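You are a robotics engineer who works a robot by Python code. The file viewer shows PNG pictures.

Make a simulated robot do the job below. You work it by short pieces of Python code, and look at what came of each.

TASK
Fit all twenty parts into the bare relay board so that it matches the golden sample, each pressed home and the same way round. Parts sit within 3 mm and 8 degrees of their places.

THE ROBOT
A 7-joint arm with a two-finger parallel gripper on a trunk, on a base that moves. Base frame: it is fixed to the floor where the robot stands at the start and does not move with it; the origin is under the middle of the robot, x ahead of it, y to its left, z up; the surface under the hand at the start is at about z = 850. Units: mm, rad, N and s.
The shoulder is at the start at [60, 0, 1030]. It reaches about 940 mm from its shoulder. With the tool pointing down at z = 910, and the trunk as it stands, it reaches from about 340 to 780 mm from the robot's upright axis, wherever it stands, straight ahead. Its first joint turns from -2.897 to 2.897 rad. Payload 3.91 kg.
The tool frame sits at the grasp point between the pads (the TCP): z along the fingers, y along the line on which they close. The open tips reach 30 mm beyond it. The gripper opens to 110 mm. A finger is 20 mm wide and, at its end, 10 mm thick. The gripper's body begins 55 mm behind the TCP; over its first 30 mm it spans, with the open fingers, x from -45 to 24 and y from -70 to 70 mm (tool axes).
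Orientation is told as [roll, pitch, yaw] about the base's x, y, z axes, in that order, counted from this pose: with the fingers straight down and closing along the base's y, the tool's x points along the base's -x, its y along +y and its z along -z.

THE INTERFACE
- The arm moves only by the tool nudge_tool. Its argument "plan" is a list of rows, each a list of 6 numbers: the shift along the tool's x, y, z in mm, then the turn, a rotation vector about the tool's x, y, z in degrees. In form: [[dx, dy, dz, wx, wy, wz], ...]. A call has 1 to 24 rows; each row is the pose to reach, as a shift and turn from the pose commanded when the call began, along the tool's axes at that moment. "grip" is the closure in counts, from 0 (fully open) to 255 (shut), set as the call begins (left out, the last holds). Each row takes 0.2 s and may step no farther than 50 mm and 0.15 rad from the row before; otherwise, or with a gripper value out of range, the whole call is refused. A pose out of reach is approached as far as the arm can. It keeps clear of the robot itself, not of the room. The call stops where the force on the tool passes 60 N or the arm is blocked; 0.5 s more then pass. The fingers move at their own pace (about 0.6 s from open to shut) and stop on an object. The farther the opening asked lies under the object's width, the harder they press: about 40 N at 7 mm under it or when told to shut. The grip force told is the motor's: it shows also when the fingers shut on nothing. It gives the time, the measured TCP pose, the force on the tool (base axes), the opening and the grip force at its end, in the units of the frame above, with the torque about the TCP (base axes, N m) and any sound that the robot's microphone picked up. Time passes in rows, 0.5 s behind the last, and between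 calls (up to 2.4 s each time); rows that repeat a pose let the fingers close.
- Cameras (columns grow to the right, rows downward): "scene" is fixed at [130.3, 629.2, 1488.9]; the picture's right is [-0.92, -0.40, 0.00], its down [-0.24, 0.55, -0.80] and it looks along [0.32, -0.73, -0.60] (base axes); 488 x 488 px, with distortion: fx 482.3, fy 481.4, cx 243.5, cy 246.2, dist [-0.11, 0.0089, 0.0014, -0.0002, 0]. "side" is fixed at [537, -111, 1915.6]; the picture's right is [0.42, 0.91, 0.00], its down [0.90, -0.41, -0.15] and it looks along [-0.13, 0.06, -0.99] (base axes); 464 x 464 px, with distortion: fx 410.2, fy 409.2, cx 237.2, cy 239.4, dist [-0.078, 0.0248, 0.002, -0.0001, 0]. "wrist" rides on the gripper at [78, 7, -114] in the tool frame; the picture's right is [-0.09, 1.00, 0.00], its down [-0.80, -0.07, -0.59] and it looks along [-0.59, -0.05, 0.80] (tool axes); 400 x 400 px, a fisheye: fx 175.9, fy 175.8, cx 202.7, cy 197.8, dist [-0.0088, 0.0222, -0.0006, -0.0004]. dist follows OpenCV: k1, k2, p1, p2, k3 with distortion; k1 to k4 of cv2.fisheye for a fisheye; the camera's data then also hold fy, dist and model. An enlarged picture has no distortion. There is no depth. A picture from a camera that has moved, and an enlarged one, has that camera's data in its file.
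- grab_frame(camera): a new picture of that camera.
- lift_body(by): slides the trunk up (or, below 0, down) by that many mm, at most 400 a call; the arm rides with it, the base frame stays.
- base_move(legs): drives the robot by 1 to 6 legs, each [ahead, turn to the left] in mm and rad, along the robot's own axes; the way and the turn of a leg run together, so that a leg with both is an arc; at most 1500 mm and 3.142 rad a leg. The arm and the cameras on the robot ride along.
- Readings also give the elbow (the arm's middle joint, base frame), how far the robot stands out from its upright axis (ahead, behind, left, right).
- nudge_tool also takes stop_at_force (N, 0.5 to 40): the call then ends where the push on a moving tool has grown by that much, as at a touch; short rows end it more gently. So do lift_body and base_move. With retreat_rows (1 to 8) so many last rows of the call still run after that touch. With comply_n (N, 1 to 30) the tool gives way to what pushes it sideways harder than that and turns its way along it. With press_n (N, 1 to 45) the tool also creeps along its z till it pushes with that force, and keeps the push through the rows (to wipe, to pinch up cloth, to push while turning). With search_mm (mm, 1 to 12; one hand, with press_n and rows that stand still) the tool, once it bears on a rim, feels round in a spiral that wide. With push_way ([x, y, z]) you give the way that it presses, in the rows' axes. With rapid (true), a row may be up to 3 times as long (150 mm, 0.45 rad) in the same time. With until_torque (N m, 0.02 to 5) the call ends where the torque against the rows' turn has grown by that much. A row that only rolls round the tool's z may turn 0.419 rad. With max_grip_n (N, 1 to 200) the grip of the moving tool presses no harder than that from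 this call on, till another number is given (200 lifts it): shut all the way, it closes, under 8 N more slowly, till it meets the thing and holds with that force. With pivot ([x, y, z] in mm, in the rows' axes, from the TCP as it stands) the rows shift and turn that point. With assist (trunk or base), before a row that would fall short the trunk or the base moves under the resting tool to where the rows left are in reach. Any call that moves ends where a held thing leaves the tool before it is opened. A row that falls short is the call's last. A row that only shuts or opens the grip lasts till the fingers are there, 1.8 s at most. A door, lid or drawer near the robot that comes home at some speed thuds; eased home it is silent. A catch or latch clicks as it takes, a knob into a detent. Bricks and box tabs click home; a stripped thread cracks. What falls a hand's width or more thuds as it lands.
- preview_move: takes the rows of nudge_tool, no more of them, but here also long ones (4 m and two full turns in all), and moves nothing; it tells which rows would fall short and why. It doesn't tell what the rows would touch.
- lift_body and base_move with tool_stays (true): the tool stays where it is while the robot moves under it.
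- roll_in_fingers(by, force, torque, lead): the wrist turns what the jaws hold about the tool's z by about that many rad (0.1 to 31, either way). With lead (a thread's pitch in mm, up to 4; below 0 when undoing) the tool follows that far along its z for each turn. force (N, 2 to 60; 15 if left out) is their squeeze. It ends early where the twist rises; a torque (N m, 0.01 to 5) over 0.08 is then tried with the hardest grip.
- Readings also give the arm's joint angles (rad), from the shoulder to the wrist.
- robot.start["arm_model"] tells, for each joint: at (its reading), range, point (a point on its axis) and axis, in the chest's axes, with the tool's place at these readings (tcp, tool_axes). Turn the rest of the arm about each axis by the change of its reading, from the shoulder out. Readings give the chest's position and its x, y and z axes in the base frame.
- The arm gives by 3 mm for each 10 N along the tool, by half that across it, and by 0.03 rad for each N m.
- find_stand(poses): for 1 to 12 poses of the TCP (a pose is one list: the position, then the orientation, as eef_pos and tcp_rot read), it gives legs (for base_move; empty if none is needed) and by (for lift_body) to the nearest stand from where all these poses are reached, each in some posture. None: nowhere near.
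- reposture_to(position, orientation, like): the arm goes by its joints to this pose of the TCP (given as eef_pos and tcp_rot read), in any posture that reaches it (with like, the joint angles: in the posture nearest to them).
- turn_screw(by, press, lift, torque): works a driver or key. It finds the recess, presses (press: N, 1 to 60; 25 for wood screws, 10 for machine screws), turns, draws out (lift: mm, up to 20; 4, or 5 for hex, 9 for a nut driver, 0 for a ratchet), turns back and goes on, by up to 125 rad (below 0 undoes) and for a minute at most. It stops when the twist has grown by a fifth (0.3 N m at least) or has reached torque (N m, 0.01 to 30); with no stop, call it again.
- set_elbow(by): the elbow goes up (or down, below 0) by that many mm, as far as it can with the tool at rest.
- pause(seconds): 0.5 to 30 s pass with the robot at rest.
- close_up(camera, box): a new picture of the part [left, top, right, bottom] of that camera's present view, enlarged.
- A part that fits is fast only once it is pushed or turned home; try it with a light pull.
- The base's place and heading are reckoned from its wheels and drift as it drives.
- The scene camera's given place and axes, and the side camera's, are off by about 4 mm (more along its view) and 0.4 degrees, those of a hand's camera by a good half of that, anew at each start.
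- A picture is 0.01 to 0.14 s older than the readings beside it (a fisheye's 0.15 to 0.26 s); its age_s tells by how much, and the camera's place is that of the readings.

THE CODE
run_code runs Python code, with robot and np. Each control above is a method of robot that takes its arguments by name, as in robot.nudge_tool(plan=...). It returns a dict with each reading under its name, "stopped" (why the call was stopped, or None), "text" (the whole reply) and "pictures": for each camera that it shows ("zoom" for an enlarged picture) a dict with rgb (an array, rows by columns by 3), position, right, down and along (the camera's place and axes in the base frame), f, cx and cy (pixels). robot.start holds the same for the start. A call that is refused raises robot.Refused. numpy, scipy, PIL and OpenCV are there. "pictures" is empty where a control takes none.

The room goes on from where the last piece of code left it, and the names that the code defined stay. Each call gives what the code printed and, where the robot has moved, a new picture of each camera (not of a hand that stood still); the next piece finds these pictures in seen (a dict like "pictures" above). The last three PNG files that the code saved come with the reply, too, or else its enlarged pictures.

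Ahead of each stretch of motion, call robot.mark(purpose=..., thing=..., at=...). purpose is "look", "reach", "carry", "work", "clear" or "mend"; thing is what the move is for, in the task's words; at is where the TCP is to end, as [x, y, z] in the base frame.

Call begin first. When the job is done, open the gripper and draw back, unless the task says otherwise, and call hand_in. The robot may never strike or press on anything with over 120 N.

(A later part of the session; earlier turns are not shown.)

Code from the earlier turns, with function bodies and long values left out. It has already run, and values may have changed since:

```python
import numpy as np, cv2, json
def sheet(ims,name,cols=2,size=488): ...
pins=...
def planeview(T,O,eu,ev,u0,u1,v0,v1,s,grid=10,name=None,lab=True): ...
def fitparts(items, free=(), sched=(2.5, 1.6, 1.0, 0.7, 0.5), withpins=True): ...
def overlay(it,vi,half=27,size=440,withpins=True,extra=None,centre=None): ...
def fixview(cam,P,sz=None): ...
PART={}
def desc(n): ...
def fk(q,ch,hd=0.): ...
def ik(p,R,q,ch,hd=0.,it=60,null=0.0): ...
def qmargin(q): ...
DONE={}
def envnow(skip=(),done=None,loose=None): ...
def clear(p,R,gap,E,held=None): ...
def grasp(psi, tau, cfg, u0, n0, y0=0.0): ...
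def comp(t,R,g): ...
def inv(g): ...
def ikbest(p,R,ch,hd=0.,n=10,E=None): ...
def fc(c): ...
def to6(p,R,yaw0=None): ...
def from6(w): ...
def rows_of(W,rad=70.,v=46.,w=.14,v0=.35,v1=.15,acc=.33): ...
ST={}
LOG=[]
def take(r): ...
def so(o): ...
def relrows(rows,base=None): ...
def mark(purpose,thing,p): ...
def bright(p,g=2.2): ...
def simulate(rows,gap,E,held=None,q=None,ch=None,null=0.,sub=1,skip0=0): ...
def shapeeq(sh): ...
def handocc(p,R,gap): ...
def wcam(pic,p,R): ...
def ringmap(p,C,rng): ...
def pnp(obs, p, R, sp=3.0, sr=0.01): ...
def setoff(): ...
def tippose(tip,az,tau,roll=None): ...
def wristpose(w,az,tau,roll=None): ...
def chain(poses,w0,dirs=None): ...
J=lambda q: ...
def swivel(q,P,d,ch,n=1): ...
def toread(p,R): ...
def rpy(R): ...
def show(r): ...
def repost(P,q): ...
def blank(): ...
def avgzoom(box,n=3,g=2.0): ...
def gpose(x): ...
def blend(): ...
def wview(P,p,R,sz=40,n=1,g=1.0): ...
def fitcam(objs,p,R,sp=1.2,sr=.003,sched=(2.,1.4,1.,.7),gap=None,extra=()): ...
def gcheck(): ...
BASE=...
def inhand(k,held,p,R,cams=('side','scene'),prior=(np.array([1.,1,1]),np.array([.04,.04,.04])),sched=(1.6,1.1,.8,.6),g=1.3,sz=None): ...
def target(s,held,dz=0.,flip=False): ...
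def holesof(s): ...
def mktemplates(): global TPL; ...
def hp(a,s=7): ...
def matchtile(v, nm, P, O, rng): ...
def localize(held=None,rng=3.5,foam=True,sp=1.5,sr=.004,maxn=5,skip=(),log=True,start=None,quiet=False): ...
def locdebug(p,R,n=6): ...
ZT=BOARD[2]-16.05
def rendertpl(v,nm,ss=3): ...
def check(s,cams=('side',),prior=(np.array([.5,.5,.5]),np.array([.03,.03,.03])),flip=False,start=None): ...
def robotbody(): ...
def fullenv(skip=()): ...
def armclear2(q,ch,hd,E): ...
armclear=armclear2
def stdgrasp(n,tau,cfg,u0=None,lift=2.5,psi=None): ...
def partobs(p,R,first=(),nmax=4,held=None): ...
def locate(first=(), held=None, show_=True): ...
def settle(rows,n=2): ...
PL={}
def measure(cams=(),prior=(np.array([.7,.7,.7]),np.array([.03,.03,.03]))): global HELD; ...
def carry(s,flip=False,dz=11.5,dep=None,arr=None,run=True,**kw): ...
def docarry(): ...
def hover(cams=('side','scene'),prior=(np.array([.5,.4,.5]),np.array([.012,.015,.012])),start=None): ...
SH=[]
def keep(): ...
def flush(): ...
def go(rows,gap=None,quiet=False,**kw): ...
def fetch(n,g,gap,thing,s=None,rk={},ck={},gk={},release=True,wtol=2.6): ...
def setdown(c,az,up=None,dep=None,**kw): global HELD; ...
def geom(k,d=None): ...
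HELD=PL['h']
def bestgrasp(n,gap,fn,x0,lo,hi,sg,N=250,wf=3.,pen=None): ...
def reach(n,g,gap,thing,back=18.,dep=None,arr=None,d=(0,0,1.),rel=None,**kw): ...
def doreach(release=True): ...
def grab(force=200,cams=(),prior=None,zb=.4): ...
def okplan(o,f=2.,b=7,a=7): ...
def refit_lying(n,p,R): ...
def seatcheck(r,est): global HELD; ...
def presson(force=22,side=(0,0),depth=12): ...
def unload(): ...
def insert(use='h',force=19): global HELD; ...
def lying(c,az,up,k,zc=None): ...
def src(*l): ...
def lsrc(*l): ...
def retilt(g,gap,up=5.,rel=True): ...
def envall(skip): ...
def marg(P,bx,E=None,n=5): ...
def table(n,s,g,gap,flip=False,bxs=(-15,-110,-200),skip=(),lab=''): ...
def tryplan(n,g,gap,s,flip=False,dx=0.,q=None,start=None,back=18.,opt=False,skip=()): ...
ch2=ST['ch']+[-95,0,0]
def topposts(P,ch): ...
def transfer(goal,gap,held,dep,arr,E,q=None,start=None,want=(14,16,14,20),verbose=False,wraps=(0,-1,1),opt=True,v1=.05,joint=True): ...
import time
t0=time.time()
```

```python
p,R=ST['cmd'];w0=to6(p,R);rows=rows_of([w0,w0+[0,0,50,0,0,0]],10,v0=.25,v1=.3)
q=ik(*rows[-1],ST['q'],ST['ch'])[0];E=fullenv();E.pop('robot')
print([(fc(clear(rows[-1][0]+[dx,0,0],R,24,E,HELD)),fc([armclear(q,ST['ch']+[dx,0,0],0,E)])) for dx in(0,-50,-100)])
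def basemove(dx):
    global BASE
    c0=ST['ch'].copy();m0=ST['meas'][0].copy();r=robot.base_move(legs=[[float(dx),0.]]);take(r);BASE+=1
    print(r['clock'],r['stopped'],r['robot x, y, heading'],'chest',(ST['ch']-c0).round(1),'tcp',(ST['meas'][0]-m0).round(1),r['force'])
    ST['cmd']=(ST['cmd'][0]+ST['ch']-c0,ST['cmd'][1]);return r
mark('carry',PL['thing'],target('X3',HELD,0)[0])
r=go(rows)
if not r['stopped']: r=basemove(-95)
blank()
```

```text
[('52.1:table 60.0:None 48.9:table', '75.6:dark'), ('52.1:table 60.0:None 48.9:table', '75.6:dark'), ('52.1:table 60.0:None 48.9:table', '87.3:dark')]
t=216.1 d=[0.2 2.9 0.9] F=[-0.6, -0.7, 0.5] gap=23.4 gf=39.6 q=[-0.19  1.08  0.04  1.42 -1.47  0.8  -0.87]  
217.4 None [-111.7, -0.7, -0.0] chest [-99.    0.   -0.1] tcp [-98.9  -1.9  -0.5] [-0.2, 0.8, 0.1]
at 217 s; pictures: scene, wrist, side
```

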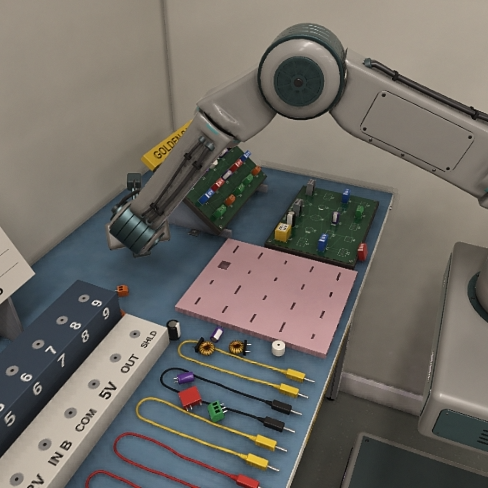

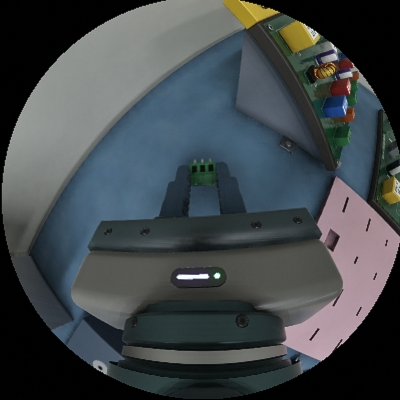

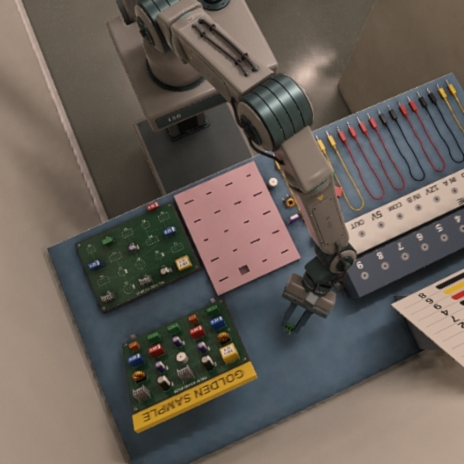

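```python
st=blend();print(st[0].round(1),ST['cmd'][0].round(1))
pt,Rt=localize(HELD,rng=8,sp=5,start=st)
t,Rp=comp(*st,HELD[1:]);c=t+Rp@[0,0,6]
j=dict(k=HELD[0],t=t.copy(),R=Rp.copy(),views=[(fixview(cm,c,56),handocc(*st,24)) for cm in('side',)],prior=(t.copy(),Rp.copy(),np.array([1.,5,5]),np.array([.02]*3)))
fitparts([j],sched=(5,3.5,2.5,1.6,1.));print('side says',(j['t']-t).round(1),'loc',(pt-st[0]).round(1))
sheet([overlay(j,0,30,400)],'a.png',1,400)
```

```text
[631.  -5. 928.] [630.5  -5.6 928.1]
loc n=0+6 med=0.12 -guess=[ 0.4 -1.3 -0.7] [-0.01  0.03 -0.07] -cmd=[ 1.08  0.52 -0.64] [-0.31 -0.13 -0.16] sd=[0.45 0.75 0.97]
side says [-0.3  0.1 -0.2] loc [ 0.6 -0.1 -0.6]
at 217 s; pictures: a.png
```

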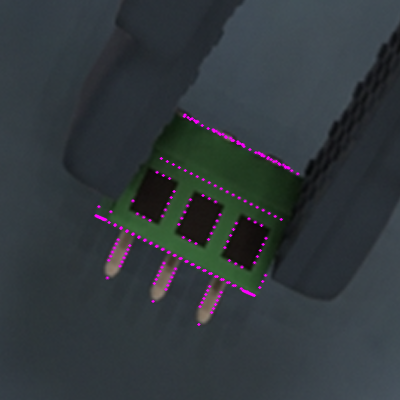

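```python
ST['cmd']=st
carry('X3',dep=[(0,0,5)],run=False)
for q in PL['o']['Q'][::2]: print(q.round(2))
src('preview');lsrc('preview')
rows=PL['rows'];print(len(rows))
r=robot.preview_move(plan=relrows(rows[::2]+[rows[-1]]));print(r['text'][:600])
```

```text
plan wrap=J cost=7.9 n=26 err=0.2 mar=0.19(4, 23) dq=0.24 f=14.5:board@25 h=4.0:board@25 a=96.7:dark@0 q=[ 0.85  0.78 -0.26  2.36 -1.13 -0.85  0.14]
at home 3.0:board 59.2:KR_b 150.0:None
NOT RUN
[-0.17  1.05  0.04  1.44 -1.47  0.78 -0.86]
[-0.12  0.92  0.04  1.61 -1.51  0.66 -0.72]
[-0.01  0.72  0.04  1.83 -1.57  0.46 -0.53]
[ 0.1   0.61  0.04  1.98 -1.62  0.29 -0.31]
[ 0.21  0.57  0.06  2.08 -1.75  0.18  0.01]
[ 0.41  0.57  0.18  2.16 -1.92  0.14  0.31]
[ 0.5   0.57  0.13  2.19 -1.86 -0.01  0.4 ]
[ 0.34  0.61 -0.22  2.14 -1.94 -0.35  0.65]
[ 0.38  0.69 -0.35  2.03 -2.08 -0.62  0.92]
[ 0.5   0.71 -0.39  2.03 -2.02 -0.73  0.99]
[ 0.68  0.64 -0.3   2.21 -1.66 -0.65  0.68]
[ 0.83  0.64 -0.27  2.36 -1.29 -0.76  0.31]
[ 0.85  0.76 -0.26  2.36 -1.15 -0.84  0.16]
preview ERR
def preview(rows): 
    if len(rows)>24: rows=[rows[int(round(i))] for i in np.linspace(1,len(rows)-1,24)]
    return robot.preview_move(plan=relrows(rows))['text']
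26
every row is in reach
at 217 s; pictures: scene, wrist, side
```

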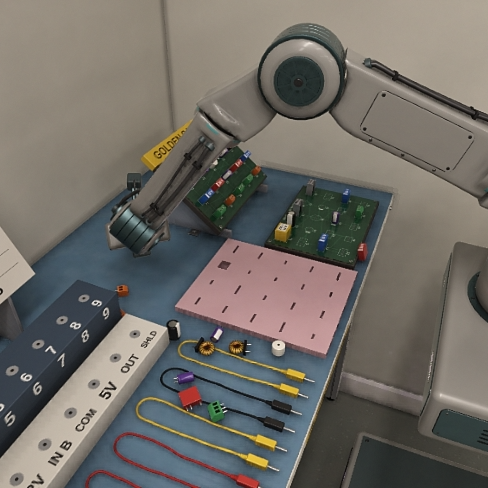

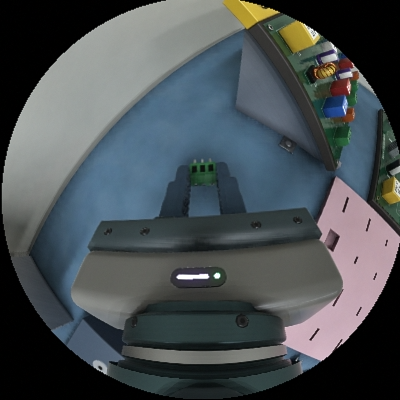

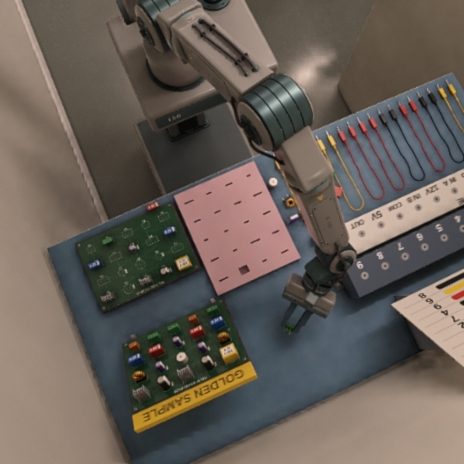

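```python
print(np.array([r[0] for r in PL['rows'][::3]]).round(0).tolist())
r=docarry()
```

```text
[[628.0, -8.0, 936.0], [581.0, -44.0, 982.0], [513.0, -92.0, 1012.0], [450.0, -126.0, 989.0], [396.0, -165.0, 965.0], [364.0, -221.0, 954.0], [322.0, -279.0, 951.0], [257.0, -297.0, 954.0], [234.0, -300.0, 916.0]]
t=224.4 d=[-0.2  1.   0.8] F=[0.0, 0.3, -0.8] gap=23.4 gf=40.1 q=[ 0.82  0.78 -0.3   2.36 -1.13 -0.88  0.16]  
loc n=42+25 med=0.24 -guess=[-1.6  0.6  1.6] [-0.   -0.03 -0.09] -cmd=[-0.57 -0.56  1.7 ] [-0.24 -0.01 -0.45] sd=[0.06 0.04 0.03]
inhand d [ 0.18 -0.01 -0.01] [-0.01 -0.1   0.05] sd [0.37 0.05 0.13 0.22 0.45 0.41]
inhand d [-0.02 -0.03  0.04] [-0.03 -0.77 -0.12] sd [0.08 0.04 0.04 0.19 0.27 0.26]
wrist pins - site [-0.38 -0.92  6.19] [-0.25 -0.1  -0.39]
all pins - site [-0.31 -0.95  6.24] [-0.29 -0.87 -0.51]
at 224 s; pictures: scene, wrist, side, a.png
```

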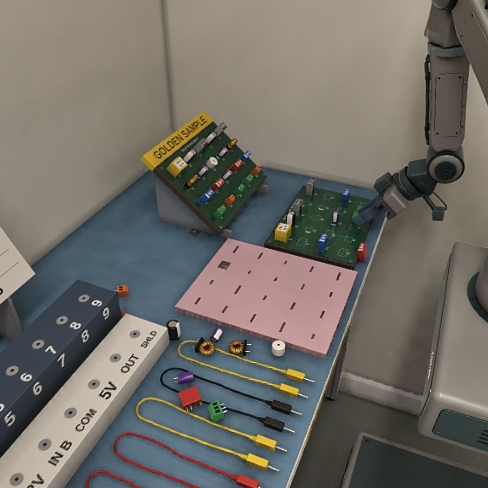

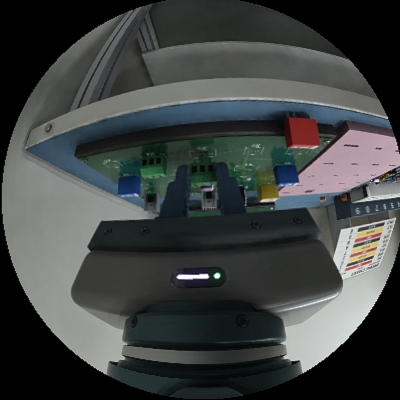

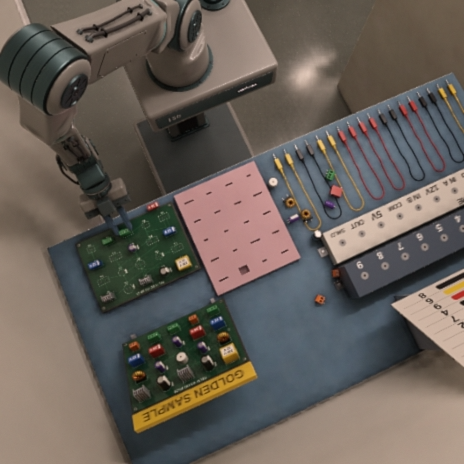

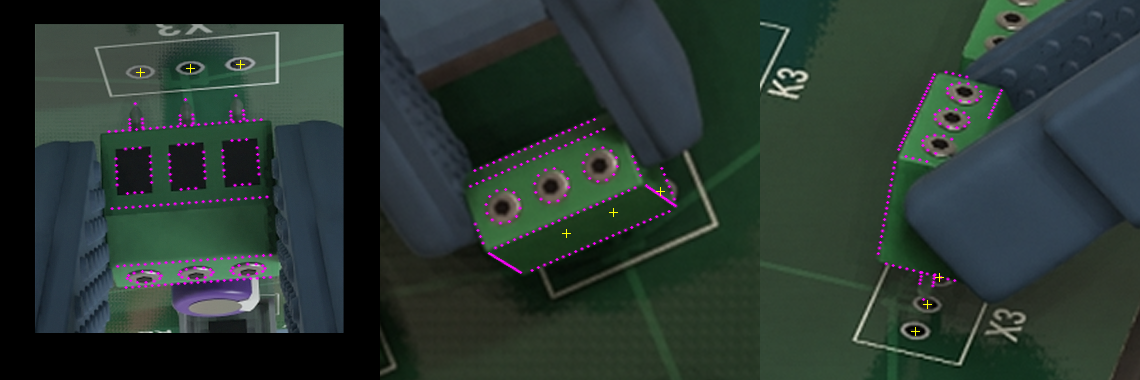

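```python
r=insert()
if 'X3' in DONE:
    for cfg in'FB':
        print(cfg);tryplan('X2_a',stdgrasp('X2_a',42,cfg),28,'X5')
```

```text
t 227.5 stopped in row 13: | heard snap | F [0.3, 1.2, 1.2] gap 23.4
inhand d [-0.36  0.    0.05] [ 0.01  0.11 -0.18] sd [0.14 0.08 0.05 0.29 0.44 0.41]
part - site [-0.31 -0.05  0.22] [ 0.33 -0.32  0.02]
OK
F
plan wrap=1 cost=11.7 n=32 err=0.3 mar=0.19(4, 2) dq=0.16 f=3.9:X3@0 b=51.2:foam@31 a=120.0:foam@31 q=[-0.09  1.04 -0.2   1.65 -1.13 -0.7  -2.49]
plan wrap=-1 cost=10.1 n=32 err=0.1 mar=0.35(4, 19) dq=0.12 f=12.7:table@0 b=44.1:table@0 h=4.0:board@31 a=55.8:wallR@31 q=[ 0.96  0.87 -0.31  2.06 -1.41 -0.89  0.41]
   home mar 0.52 0.3
B
plan wrap=0 cost=6.5 n=18 err=0.3 mar=0.19(4, 2) dq=0.12 f=3.9:X3@0 b=38.9:foam@17 a=120.4:goldparts@17 q=[ 0.16  1.04  0.14  1.65 -1.2  -0.49  0.49]
plan wrap=0 cost=8.4 n=25 err=0.1 mar=0.32(7, 24) dq=0.17 f=12.6:table@0 b=31.2:foam@0 h=4.0:board@24 a=56.2:wallR@24 q=[ 0.72  0.96 -0.6   2.06 -1.32 -1.11 -2.68]
   home mar 0.3 0.3
at 227 s; pictures: scene, wrist, side, a.png
```

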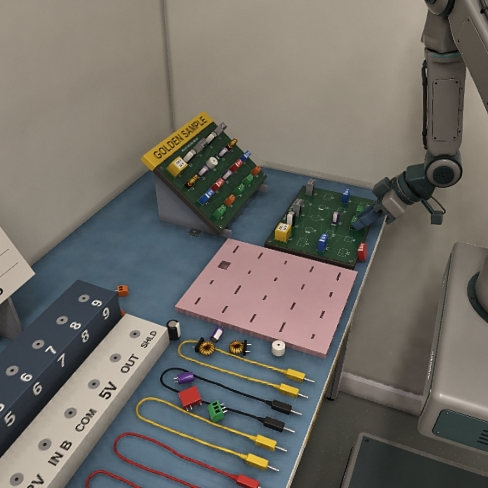

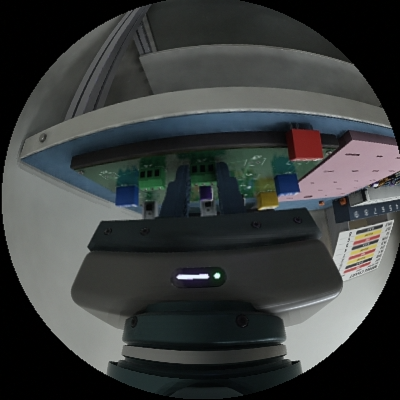

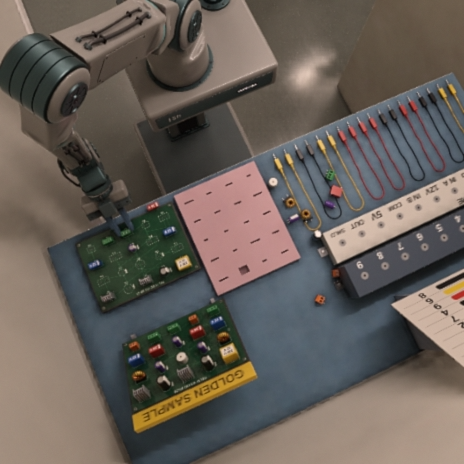

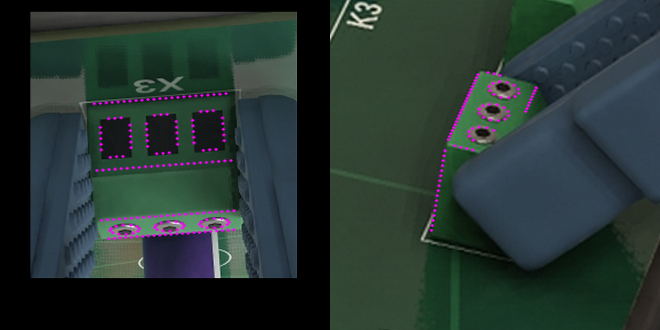

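```python
SH.clear()
fetch('X2_a',stdgrasp('X2_a',44,'B'),28,'orange terminal for X5',s='X5',gk=dict(cams=('side',)))
```

```text
plan wrap=0 cost=6.6 n=18 err=0.3 mar=0.19(4, 2) dq=0.12 f=3.9:X3@0 b=44.3:foam@17 a=125.6:goldparts@17 q=[ 0.16  1.03  0.16  1.64 -1.26 -0.44  0.55]
at grasp 2.1:table 26.3:foam 109.9:foam
t=232.8 d=[-1.3  4.3  4.2] F=[0.5, 0.3, 0.4] gap=32.5 gf=0.0 q=[ 0.15  1.02  0.15  1.65 -1.25 -0.46  0.55]  
no landmarks; blend [602.3  70.5 899.7]
fitcam [-1.22  0.69 -0.57] [-0.01 -0.    0.01] sd [0.36 0.4  0.26]
X2_a moved [ 0.16  0.05 -0.28] [-0.3  0.8 -0.2]
true-cmd [-1.46  2.9   1.44] [ 0.1  -0.04  0.36]
t=234.8 d=[-0.4  1.5  1.2] F=[0.9, -0.1, 0.4] gap=15.9 gf=39.7 q=[ 0.14  1.06  0.14  1.62 -1.26 -0.44  0.55]  
inhand d [ 1.65 -0.29 -0.53] [ 0.25 -0.68 -0.62] sd [0.09 0.05 0.08 0.27 0.39 0.41]
plan wrap=0 cost=8.5 n=25 err=0.1 mar=0.29(7, 24) dq=0.18 f=13.0:table@0 b=39.2:foam@0 h=4.0:board@24 a=55.3:wallR@24 q=[ 0.74  0.97 -0.59  2.05 -1.32 -1.13 -2.71]
at home 3.3:board 60.0:None 55.3:wallR
t=241.1 d=[ 1.6 -1.8  1.3] F=[0.3, 0.1, -0.2] gap=15.9 gf=39.9 q=[ 0.75  0.96 -0.57  2.05 -1.33 -1.12 -2.71]  
loc n=77+8 med=0.23 -guess=[-2.7 -1.8  0.5] [-0.05 -0.18 -0.13] -cmd=[-0.85 -0.48  0.1 ] [ 0.05  0.02 -0.13] sd=[0.05 0.04 0.09]
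inhand d [ 0.08 -0.06  0.29] [-0.24  0.06 -0.22] sd [0.13 0.11 0.43 0.45 0.33 0.39]
inhand d [ 0.01  0.04 -0.26] [-0.1   0.41  0.22] sd [0.06 0.09 0.09 0.34 0.23 0.29]
wrist pins - site [-0.8  -0.58  4.88] [-0.19  0.09 -0.35]
all pins - site [-0.84 -0.55  4.62] [-0.28  0.5  -0.13]
at 241 s; pictures: scene, wrist, side, a.png
```

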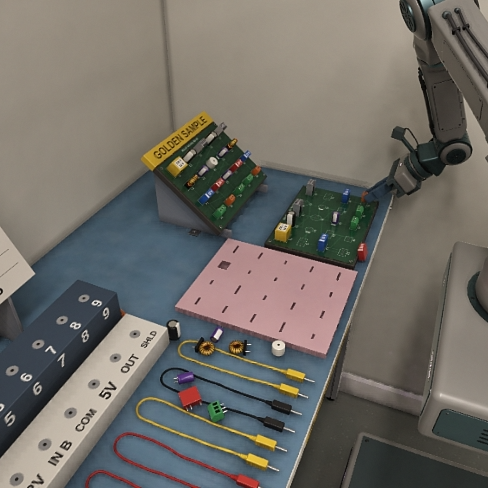

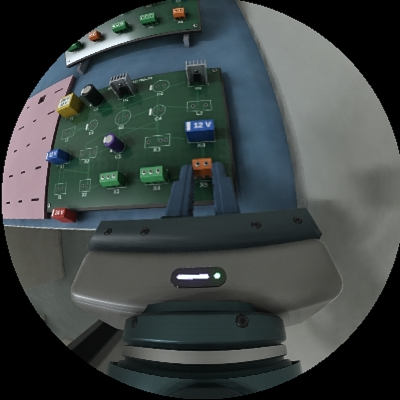

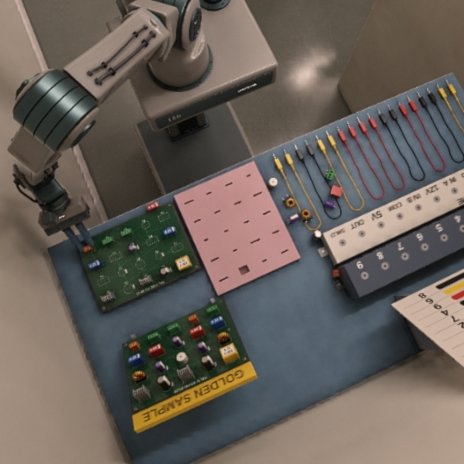

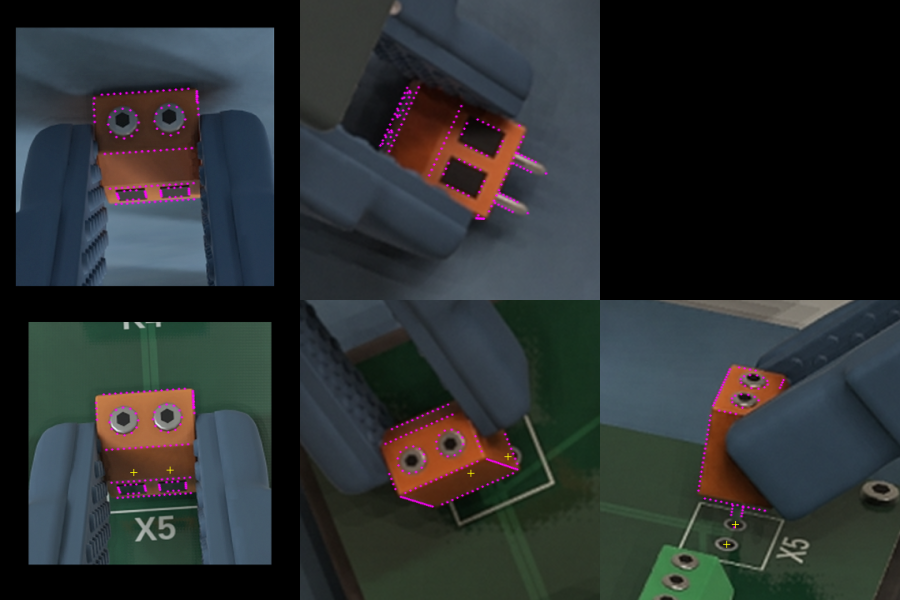

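```python
r=insert()
```

```text
t 244.3 stopped in row 14: | heard snap | F [-0.7, -0.5, 0.5] gap 15.9
inhand d [-0.42 -0.19  0.21] [-0.4   0.85 -0.57] sd [0.09 0.12 0.12 0.48 0.3  0.39]
part - site [-0.65 -0.36 -0.1 ] [-0.24  0.41 -0.56]
OK
at 244 s; pictures: scene, wrist, side, a.png
```

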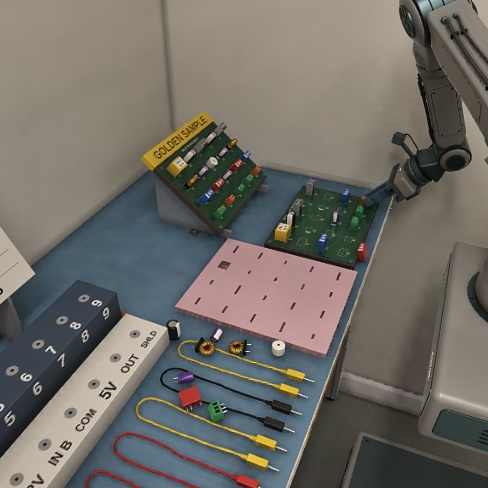

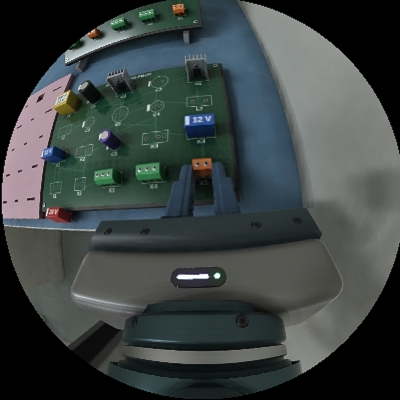

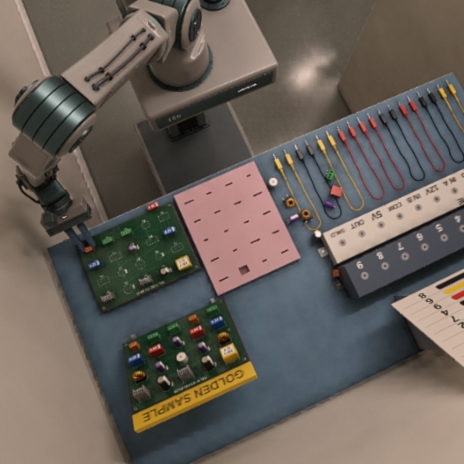

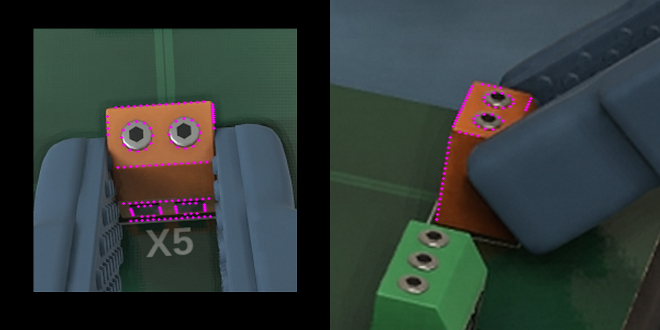

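```python
it=PART['CB_b'];c=it['t']+[0,0,14]
it['views']=[(fixview('side',c,44),[]),(fixview('scene',c,56),[])]
ims=[overlay(it,0,45,480),overlay(it,1,45,480)]
c2=np.array([400,130,860.]);ims+=[bright(fixview('side',c2,90),1.3),bright(fixview('scene',c2,130),1.3)]
sheet(ims,'a.png',2,520)
print(it['R'].round(3),pins['CB'],pins['CS'],pins['B'],pins['L'])
for psi in range(-180,180,30):
    for tau in(0,20,35):
        g=grasp(psi,tau,'F',20 if tau==0 else 17,0);GP=comp(it['t'],it['R'],g);H=target('C2',('CB',)+inv(g))
        print(psi,tau,'pick',fc(clear(*GP,30,fullenv(['CB_b']))),'| home',fc(clear(*H,31,envnow())))
```

```text
[[-0.204 -0.979 -0.006]
 [ 0.977 -0.204  0.057]
 [-0.057  0.006  0.998]] [(0, 5), (0, -5)] [(0, 3.8), (0, -3.8)] [(0, 6), (0, -6)] [(0, 8), (0, -8)]
-180 0 pick -4.2:white 51.1:dark | home 14.1:U1 60.0:None
-180 20 pick -3.3:white 49.4:dark | home 13.6:board 60.0:None
-180 35 pick -2.2:white 51.7:dark | home 11.3:board 49.5:C5
-150 0 pick -10.5:white 49.3:dark | home 12.5:U1 60.0:None
-150 20 pick -10.2:white 27.6:dark | home 9.4:U2 58.1:U2
-150 35 pick -10.8:white 24.3:dark | home 3.9:U2 50.3:U2
-120 0 pick -10.6:white 60.0:None | home 20.0:board 60.0:None
-120 20 pick -10.5:white 33.2:dark | home 13.4:U2 33.4:wallR
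-120 35 pick -10.6:white 10.2:dark | home 6.3:U2 10.4:wallR
-90 0 pick -4.3:white 60.0:None | home 20.0:board 60.0:None
-90 20 pick -7.4:white 36.0:dark | home 13.6:board 15.3:wallR
-90 35 pick -9.3:white -1.1:dark | home 11.3:board -8.7:wallR
-60 0 pick 4.9:white 60.0:None | home 20.0:board 60.0:None
-60 20 pick 0.4:white 29.2:dark | home 13.4:U2 26.7:wallR
-60 35 pick -3.4:white -5.2:dark | home 6.3:U2 5.7:wallR
-30 0 pick 5.5:white 47.5:dark | home 12.5:U1 60.0:None
-30 20 pick -0.4:white 31.8:dark | home 9.4:U2 57.5:goldparts
-30 35 pick -3.4:white 22.9:dark | home 3.9:U2 35.6:goldparts
0 0 pick -4.2:white 51.1:dark | home 14.1:U1 60.0:None
0 20 pick -7.2:white 52.9:white | home 13.6:board 43.5:goldparts
0 35 pick -9.7:white 36.2:white | home 11.3:board -1.8:goldparts
30 0 pick -10.5:white 49.3:dark | home 12.5:U1 60.0:None
30 20 pick -11.0:white 52.0:white | home 9.4:U1 51.4:goldparts
30 35 pick -10.8:white 36.3:white | home 3.9:U1 3.6:goldparts
60 0 pick -10.6:white 58.8:dark | home 20.0:board 60.0:None
60 20 pick -10.7:white 60.0:None | home 13.4:U1 56.7:U1
60 35 pick -10.6:white 59.5:white | home 6.3:U1 41.8:U1
90 0 pick -4.3:white 60.0:None | home 20.0:board 60.0:None
90 20 pick -3.7:white 60.0:None | home 13.6:board 56.7:U1
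90 35 pick -2.5:white 60.0:None | home 11.3:board 41.1:U1
120 0 pick 4.9:white 60.0:None | home 20.0:board 60.0:None
120 20 pick 5.4:white 60.0:None | home 13.4:U1 56.7:U1
120 35 pick 6.3:white 60.0:None | home 6.3:U1 41.8:U1
150 0 pick 5.5:white 47.5:dark | home 12.5:U1 60.0:None
150 20 pick 6.8:white 60.0:None | home 9.4:U1 58.1:U1
150 35 pick 7.8:white 60.0:None | home 3.9:U1 49.9:C1
at 244 s; pictures: a.png
```

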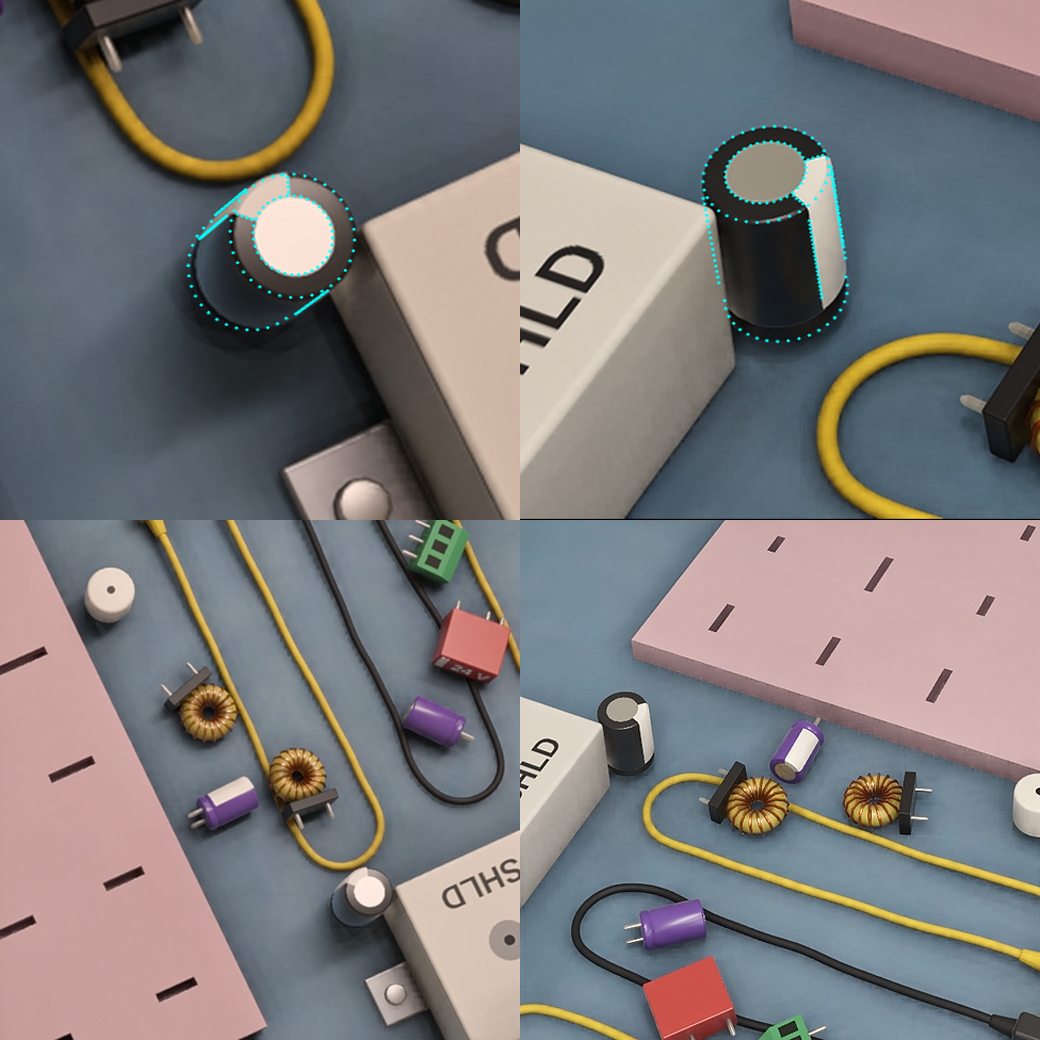

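```python
for cfg in'FB':
    g=grasp(135,15,cfg,16,0);GP=comp(it['t'],it['R'],g);H=target('C2',('CB',)+inv(g))
    print(cfg,'pick',fc(clear(*GP,32,fullenv(['CB_b']))),'| home',fc(clear(*H,31,envnow())));tryplan('CB_b',g,32,'C2',back=24)
blank()
```

```text
F pick 10.5:white 60.0:None | home 11.1:U1 59.9:U1
plan wrap=J cost=7.6 n=24 err=0.1 mar=0.29(7, 0) dq=0.24 f=7.3:X5@0 a=54.3:wallR@0 q=[-0.77  0.94 -0.75  1.86 -1.87 -0.72  1.38]
plan wrap=J cost=6.9 n=20 err=0.2 mar=0.41(4, 9) dq=0.21 f=6.3:white@0 h=0.9:white@0 q=[ 0.03  1.05 -0.89  1.82 -1.79 -0.67  2.26]
   home mar 0.75 0.0
B pick 10.5:white 60.0:None | home 11.1:U1 59.9:U1
plan wrap=0 cost=5.9 n=20 err=0.1 mar=0.28(7, 0) dq=0.18 f=7.3:X5@0 a=54.3:wallR@0 q=[-0.56  0.83 -0.45  1.86 -2.14 -0.53 -1.61]
plan wrap=0 cost=5.9 n=19 err=0.2 mar=0.55(4, 8) dq=0.07 f=6.3:white@0 h=0.9:white@0 q=[ 0.05  1.02 -0.84  1.82 -1.82 -0.63 -0.87]
   home mar 0.75 0.0
at 244 s; pictures: none, as the robot has not moved
```

```python
SH.clear()
o=reach('CB_b',grasp(135,15,'B',16,0),34,'black capacitor for C2',back=26)
if okplan(o): r=doreach(True);print(ST['true'][0]-PL['rows'][-1][0])
```

```text
plan wrap=0 cost=5.9 n=20 err=0.1 mar=0.28(7, 0) dq=0.18 f=8.3:X5@0 a=54.3:wallR@0 q=[-0.56  0.82 -0.45  1.86 -2.14 -0.53 -1.6 ]
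at grasp 11.3:white 60.0:None 150.0:None
t=249.7 d=[-1.1  0.9  2.2] F=[-0.4, 0.4, 0.2] gap=33.9 gf=0.1 q=[-0.57  0.83 -0.46  1.86 -2.14 -0.54 -1.6 ]  
no landmarks; blend [464.5 140.3 928.5]
fitcam [-0.69 -0.76  0.92] [0.01 0.01 0.01] sd [0.22 0.19 0.44]
CB_b moved [0.12 0.02 0.11] [-0.1 -0.1 -0.2]
true-cmd [-0.3  -0.44  1.73] [-0.08  0.15  0.04]
[-0.303 -0.441  1.732]
at 250 s; pictures: scene, wrist, side, a.png
```

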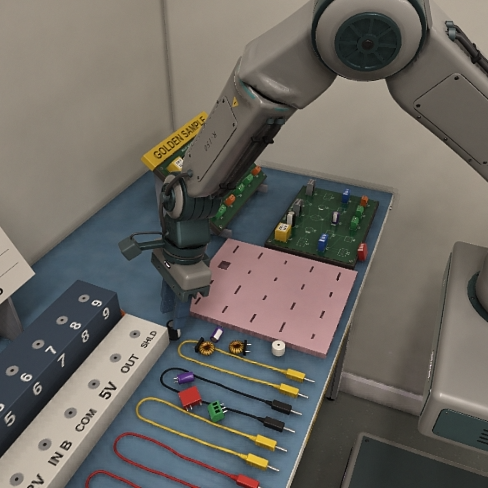

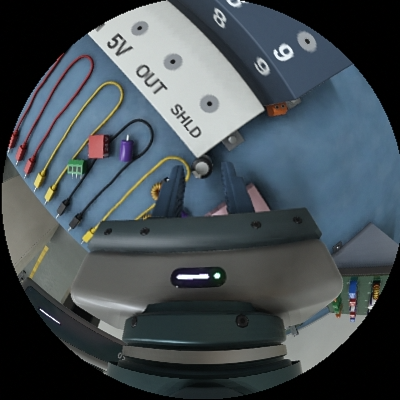

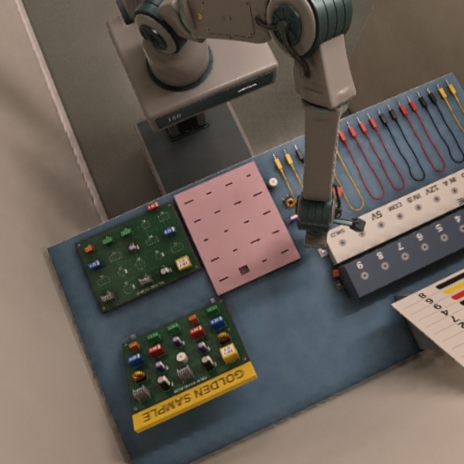

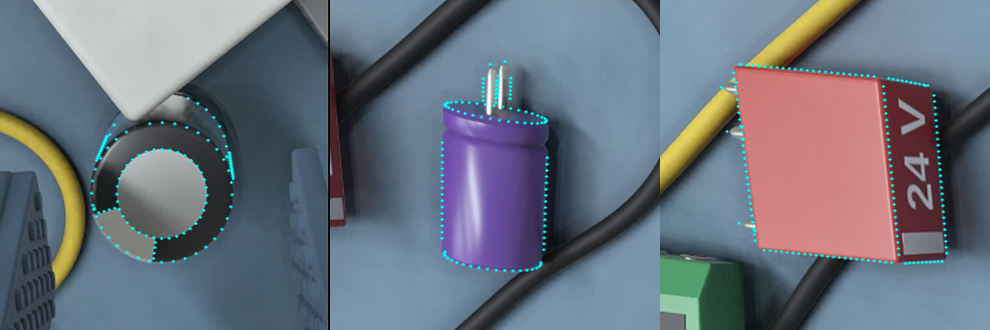

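```python
def addview(ns,refit=True,half=26):
    p,R=ST['true'];ims=[]
    for n in ns:
        it=PART[n];c=it['t']+it['R']@[0,0,9.];d=np.linalg.norm(c-wcam(ST['wp'],p,R)['position'])
        E=envnow([n]);occ=[shapeeq(s) for m,v in E.items() if m not in('table','wallB','wallR','wallL','leads') for s in v]+handocc(p,R,ST['gap'])
        v=wview(c,p,R,int(np.clip(176*56/d,28,66)),1,1.3);it['views']=list(it['views'])+[(v,occ)]
        if refit:
            it['prior']=(it['t'].copy(),it['R'].copy(),np.array([1.,1,1]),np.array([.05,.05,.2]));fitparts([it],sched=(1.6,1.1,.7));print(len(it['views']),desc(n))
        ims.append([overlay(it,i,half,280) for i in range(len(it['views']))][-4:])
    m=max(len(i) for i in ims);sheet([j for i in ims for j in i+[np.zeros((4,4,3),np.uint8)]*(m-len(i))],'a.png',m,280)
addview(['CS_b','KR_a','X3_b'])
```

```text
3 CS_b: t=[417.3 224.3 856.8] az=-140.6 el=1.7 up=-82.2 sd=[0.04 0.12 0.05 0.42 0.2  0.71]
3 KR_a: t=[373.1 255.6 857.1] az=-42.1 el=8.1 up=6.7 sd=[0.07 0.04 0.06 0.15 0.2  0.29]
3 X3_b: t=[329.1 248.3 861.6] az=45.7 el=-14.6 up=171.7 sd=[0.05 0.03 0.03 0.18 0.25 0.25]
at 250 s; pictures: a.png
```

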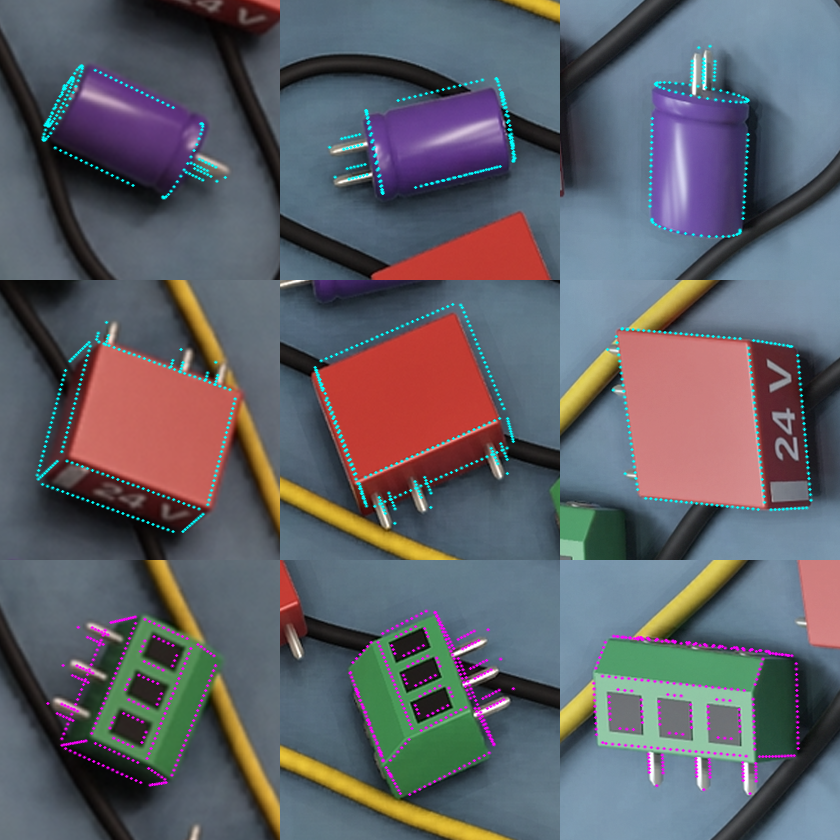

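```python
for n in['CS_b','KR_a','X3_b']: PART[n]['wv']=[PART[n]['views'][-1]]
SH.clear()
j=grab(cams=('scene',),zb=0)
if j is not None:
    keep();print('gap',ST['gap'])
    if abs(ST['gap']+1-22)<2.6:
        carry('C2',dep=[(-2,-3,10),(-5,-7,45)]);keep()
flush()
```

```text
t=252.2 d=[-1.1  0.6 -2.7] F=[0.2, -0.9, 2.7] gap=20.4 gf=40.3 q=[-0.53  0.87 -0.4   1.85 -2.08 -0.48 -1.67]  
inhand d [-0.17  0.32 -0.14] [ 0.19 -0.78 -0.27] sd [0.16 0.16 0.14 0.31 0.3  0.97]
gap 20.4
plan wrap=0 cost=6.0 n=19 err=0.2 mar=0.55(4, 8) dq=0.08 f=7.7:white@0 h=3.9:white@0 q=[ 0.04  1.03 -0.86  1.81 -1.84 -0.64 -0.85]
at home 11.8:U1 59.8:U1 150.0:None
t=256.7 d=[ 1.5  1.1 -2.9] F=[0.0, 0.2, -0.8] gap=20.4 gf=39.8 q=[ 0.04  1.03 -0.84  1.81 -1.83 -0.63 -0.86]  
loc n=9+1 med=0.32 -guess=[-0.5 -0.3  0.7] [-0.    0.06 -0.05] -cmd=[ 0.28  1.13 -3.29] [-0.01 -0.31 -0.04] sd=[0.19 0.1  0.07]
inhand d [-0.1   0.06  0.46] [ 0.18  0.31 -0.02] sd [0.14 0.15 0.4  0.27 0.27 0.54]
inhand d [ 0.16 -0.02  0.52] [ 0.14 -0.05 -0.32] sd [0.1  0.13 0.11 0.26 0.21 0.41]
wrist pins - site [0.41 1.21 1.7 ] [ 0.17  0.01 -0.05]
all pins - site [0.57 1.2  2.23] [ 0.31 -0.05 -0.37]
at 257 s; pictures: scene, wrist, side, a.png
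```

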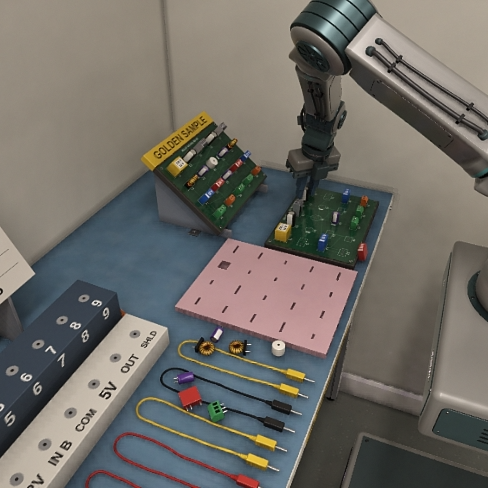

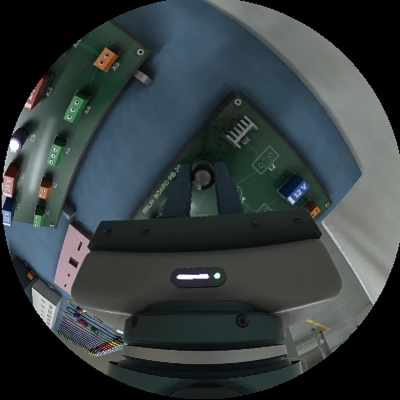

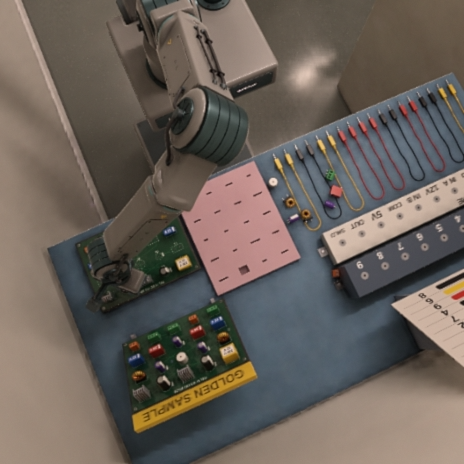

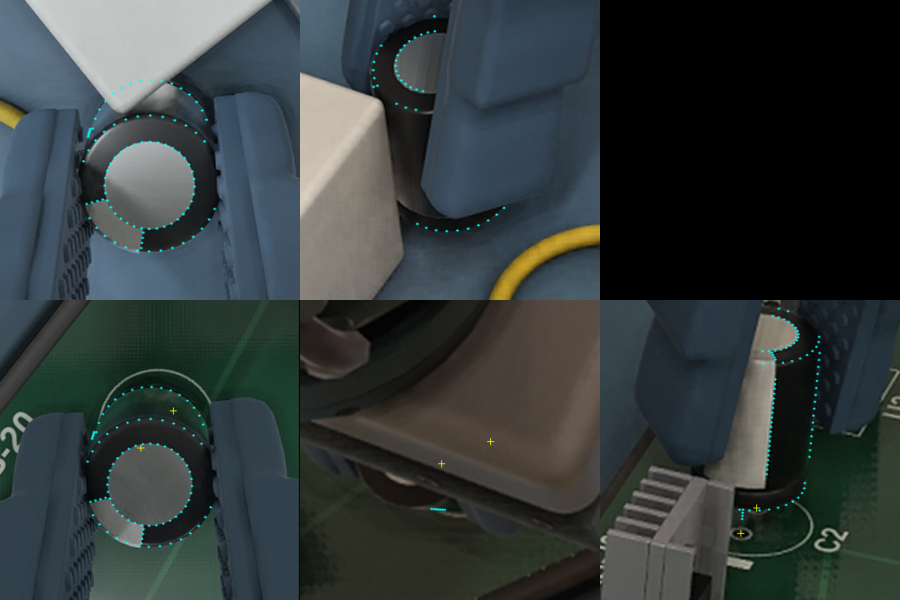

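```python
r=insert()
```

```text
t 260.0 stopped in row 14: | heard snap | F [0.4, 0.2, 1.2] gap 20.4
inhand d [-0.02  0.06  0.06] [ 0.14  0.08 -0.27] sd [0.12 0.15 0.11 0.29 0.23 0.48]
part - site [-0.05  0.36  0.21] [ 0.29 -0.02 -0.27]
OK
at 260 s; pictures: scene, wrist, side, a.png
```

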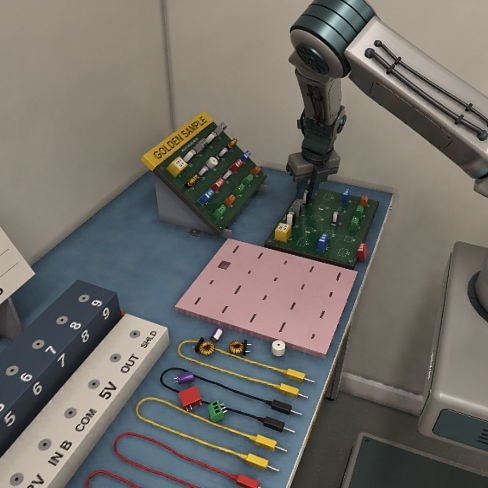

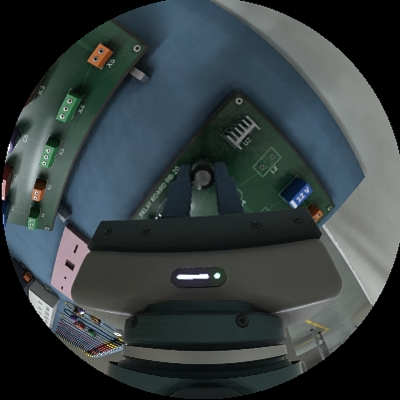

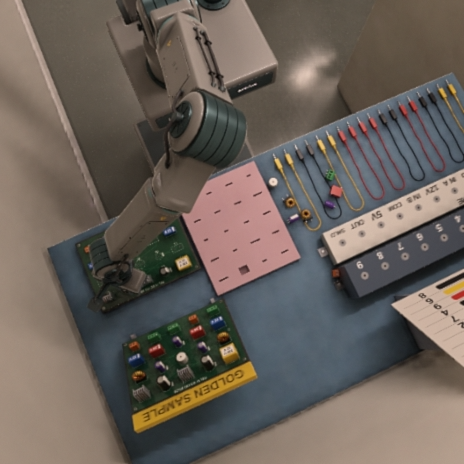

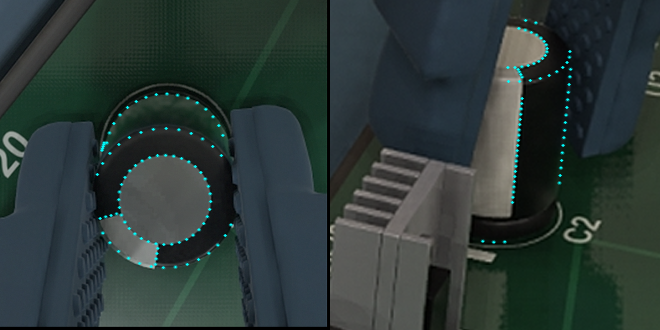

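```python
ims=[]
for n in['CS_a','CS_b','L_a','L_b','KR_a','X3_b','B','X2_b']:
    it=PART[n];c=it['t']+it['R']@[0,0,9.];E=envnow([n]);occ=[shapeeq(s) for m,v in E.items() if m not in('table','wallB','wallR','wallL','leads') for s in v]
    it['views']=[(fixview('side',c,40),occ),(fixview('scene',c,56),occ)]+it.get('wv',[]);old=desc(n)
    it['prior']=(it['t'].copy(),it['R'].copy(),np.array([1.5,1.5,1.5]),np.array([.08,.08,.3]));fitparts([it],sched=(2.2,1.6,1.1,.7));print(old[:70]);print(desc(n))
    ims+=[overlay(it,i,25,240) for i in range(len(it['views']))]
sheet(ims,'b.png',5,240)
TS=[fixview('side',np.array([x,y,852.]),64) for x in(270,350,430) for y in(120,200,280)]
im=planeview(TS,np.array([0,0,ZT+2.]),np.array([1.,0,0]),np.array([0,-1.,0]),240,480,-320,-70,4.4,20,'a.png')
```

```text
CS_a: t=[402.7  99.8 857.2] az=91.9 el=0.2 up=124.4 sd=[0.1  0.15 0.11
CS_a: t=[402.8  99.6 856.8] az=92.1 el=0.9 up=124.6 sd=[0.06 0.09 0.06 0.28 0.19 0.46]
CS_b: t=[417.3 224.3 856.8] az=-140.6 el=1.7 up=-82.2 sd=[0.04 0.12 0.
CS_b: t=[417.4 224.1 857.3] az=-141.2 el=0.0 up=-78.7 sd=[0.03 0.05 0.03 0.23 0.15 0.56]
L_a: t=[343.6 118.8 856.2] az=17.1 el=-0.9 up=-0.2 sd=[0.15 0.11 0.05 
L_a: t=[343.9 118.6 856.2] az=17.1 el=-0.7 up=0.2 sd=[0.1  0.05 0.03 0.2  0.32 0.53]
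L_b: t=[421.2 146.1 858.5] az=176.8 el=-4.3 up=-9.8 sd=[0.12 0.06 0.06
L_b: t=[421.2 146.  858.5] az=176.7 el=-4.3 up=-10.0 sd=[0.07 0.04 0.04 0.23 0.31 0.44]
KR_a: t=[373.1 255.6 857.1] az=-42.1 el=8.1 up=6.7 sd=[0.07 0.04 0.06 
KR_a: t=[373.2 255.6 857.3] az=-42.1 el=8.0 up=7.0 sd=[0.06 0.02 0.04 0.09 0.19 0.21]
X3_b: t=[329.1 248.3 861.6] az=45.7 el=-14.6 up=171.7 sd=[0.05 0.03 0.
X3_b: t=[329.  247.9 861.8] az=43.7 el=-11.5 up=172.0 sd=[0.03 0.02 0.02 0.12 0.18 0.2 ]
B: t=[291.8 103.8 855.6] az=109.3 el=88.9 up=-66.3 sd=[ 0.13  0.17  0.
B: t=[291.9 103.8 855.6] az=104.9 el=88.9 up=-69.2 sd=[0.1  0.1  0.09 0.41 0.44 2.46]
X2_b: t=[577.  146.3 856.4] az=109.5 el=89.1 up=-139.0 sd=[0.17 0.11 0
X2_b: t=[577.  146.1 856.7] az=121.1 el=88.9 up=-127.1 sd=[0.1  0.07 0.14 0.32 0.36 0.38]
at 260 s; pictures: b.png, a.png
```

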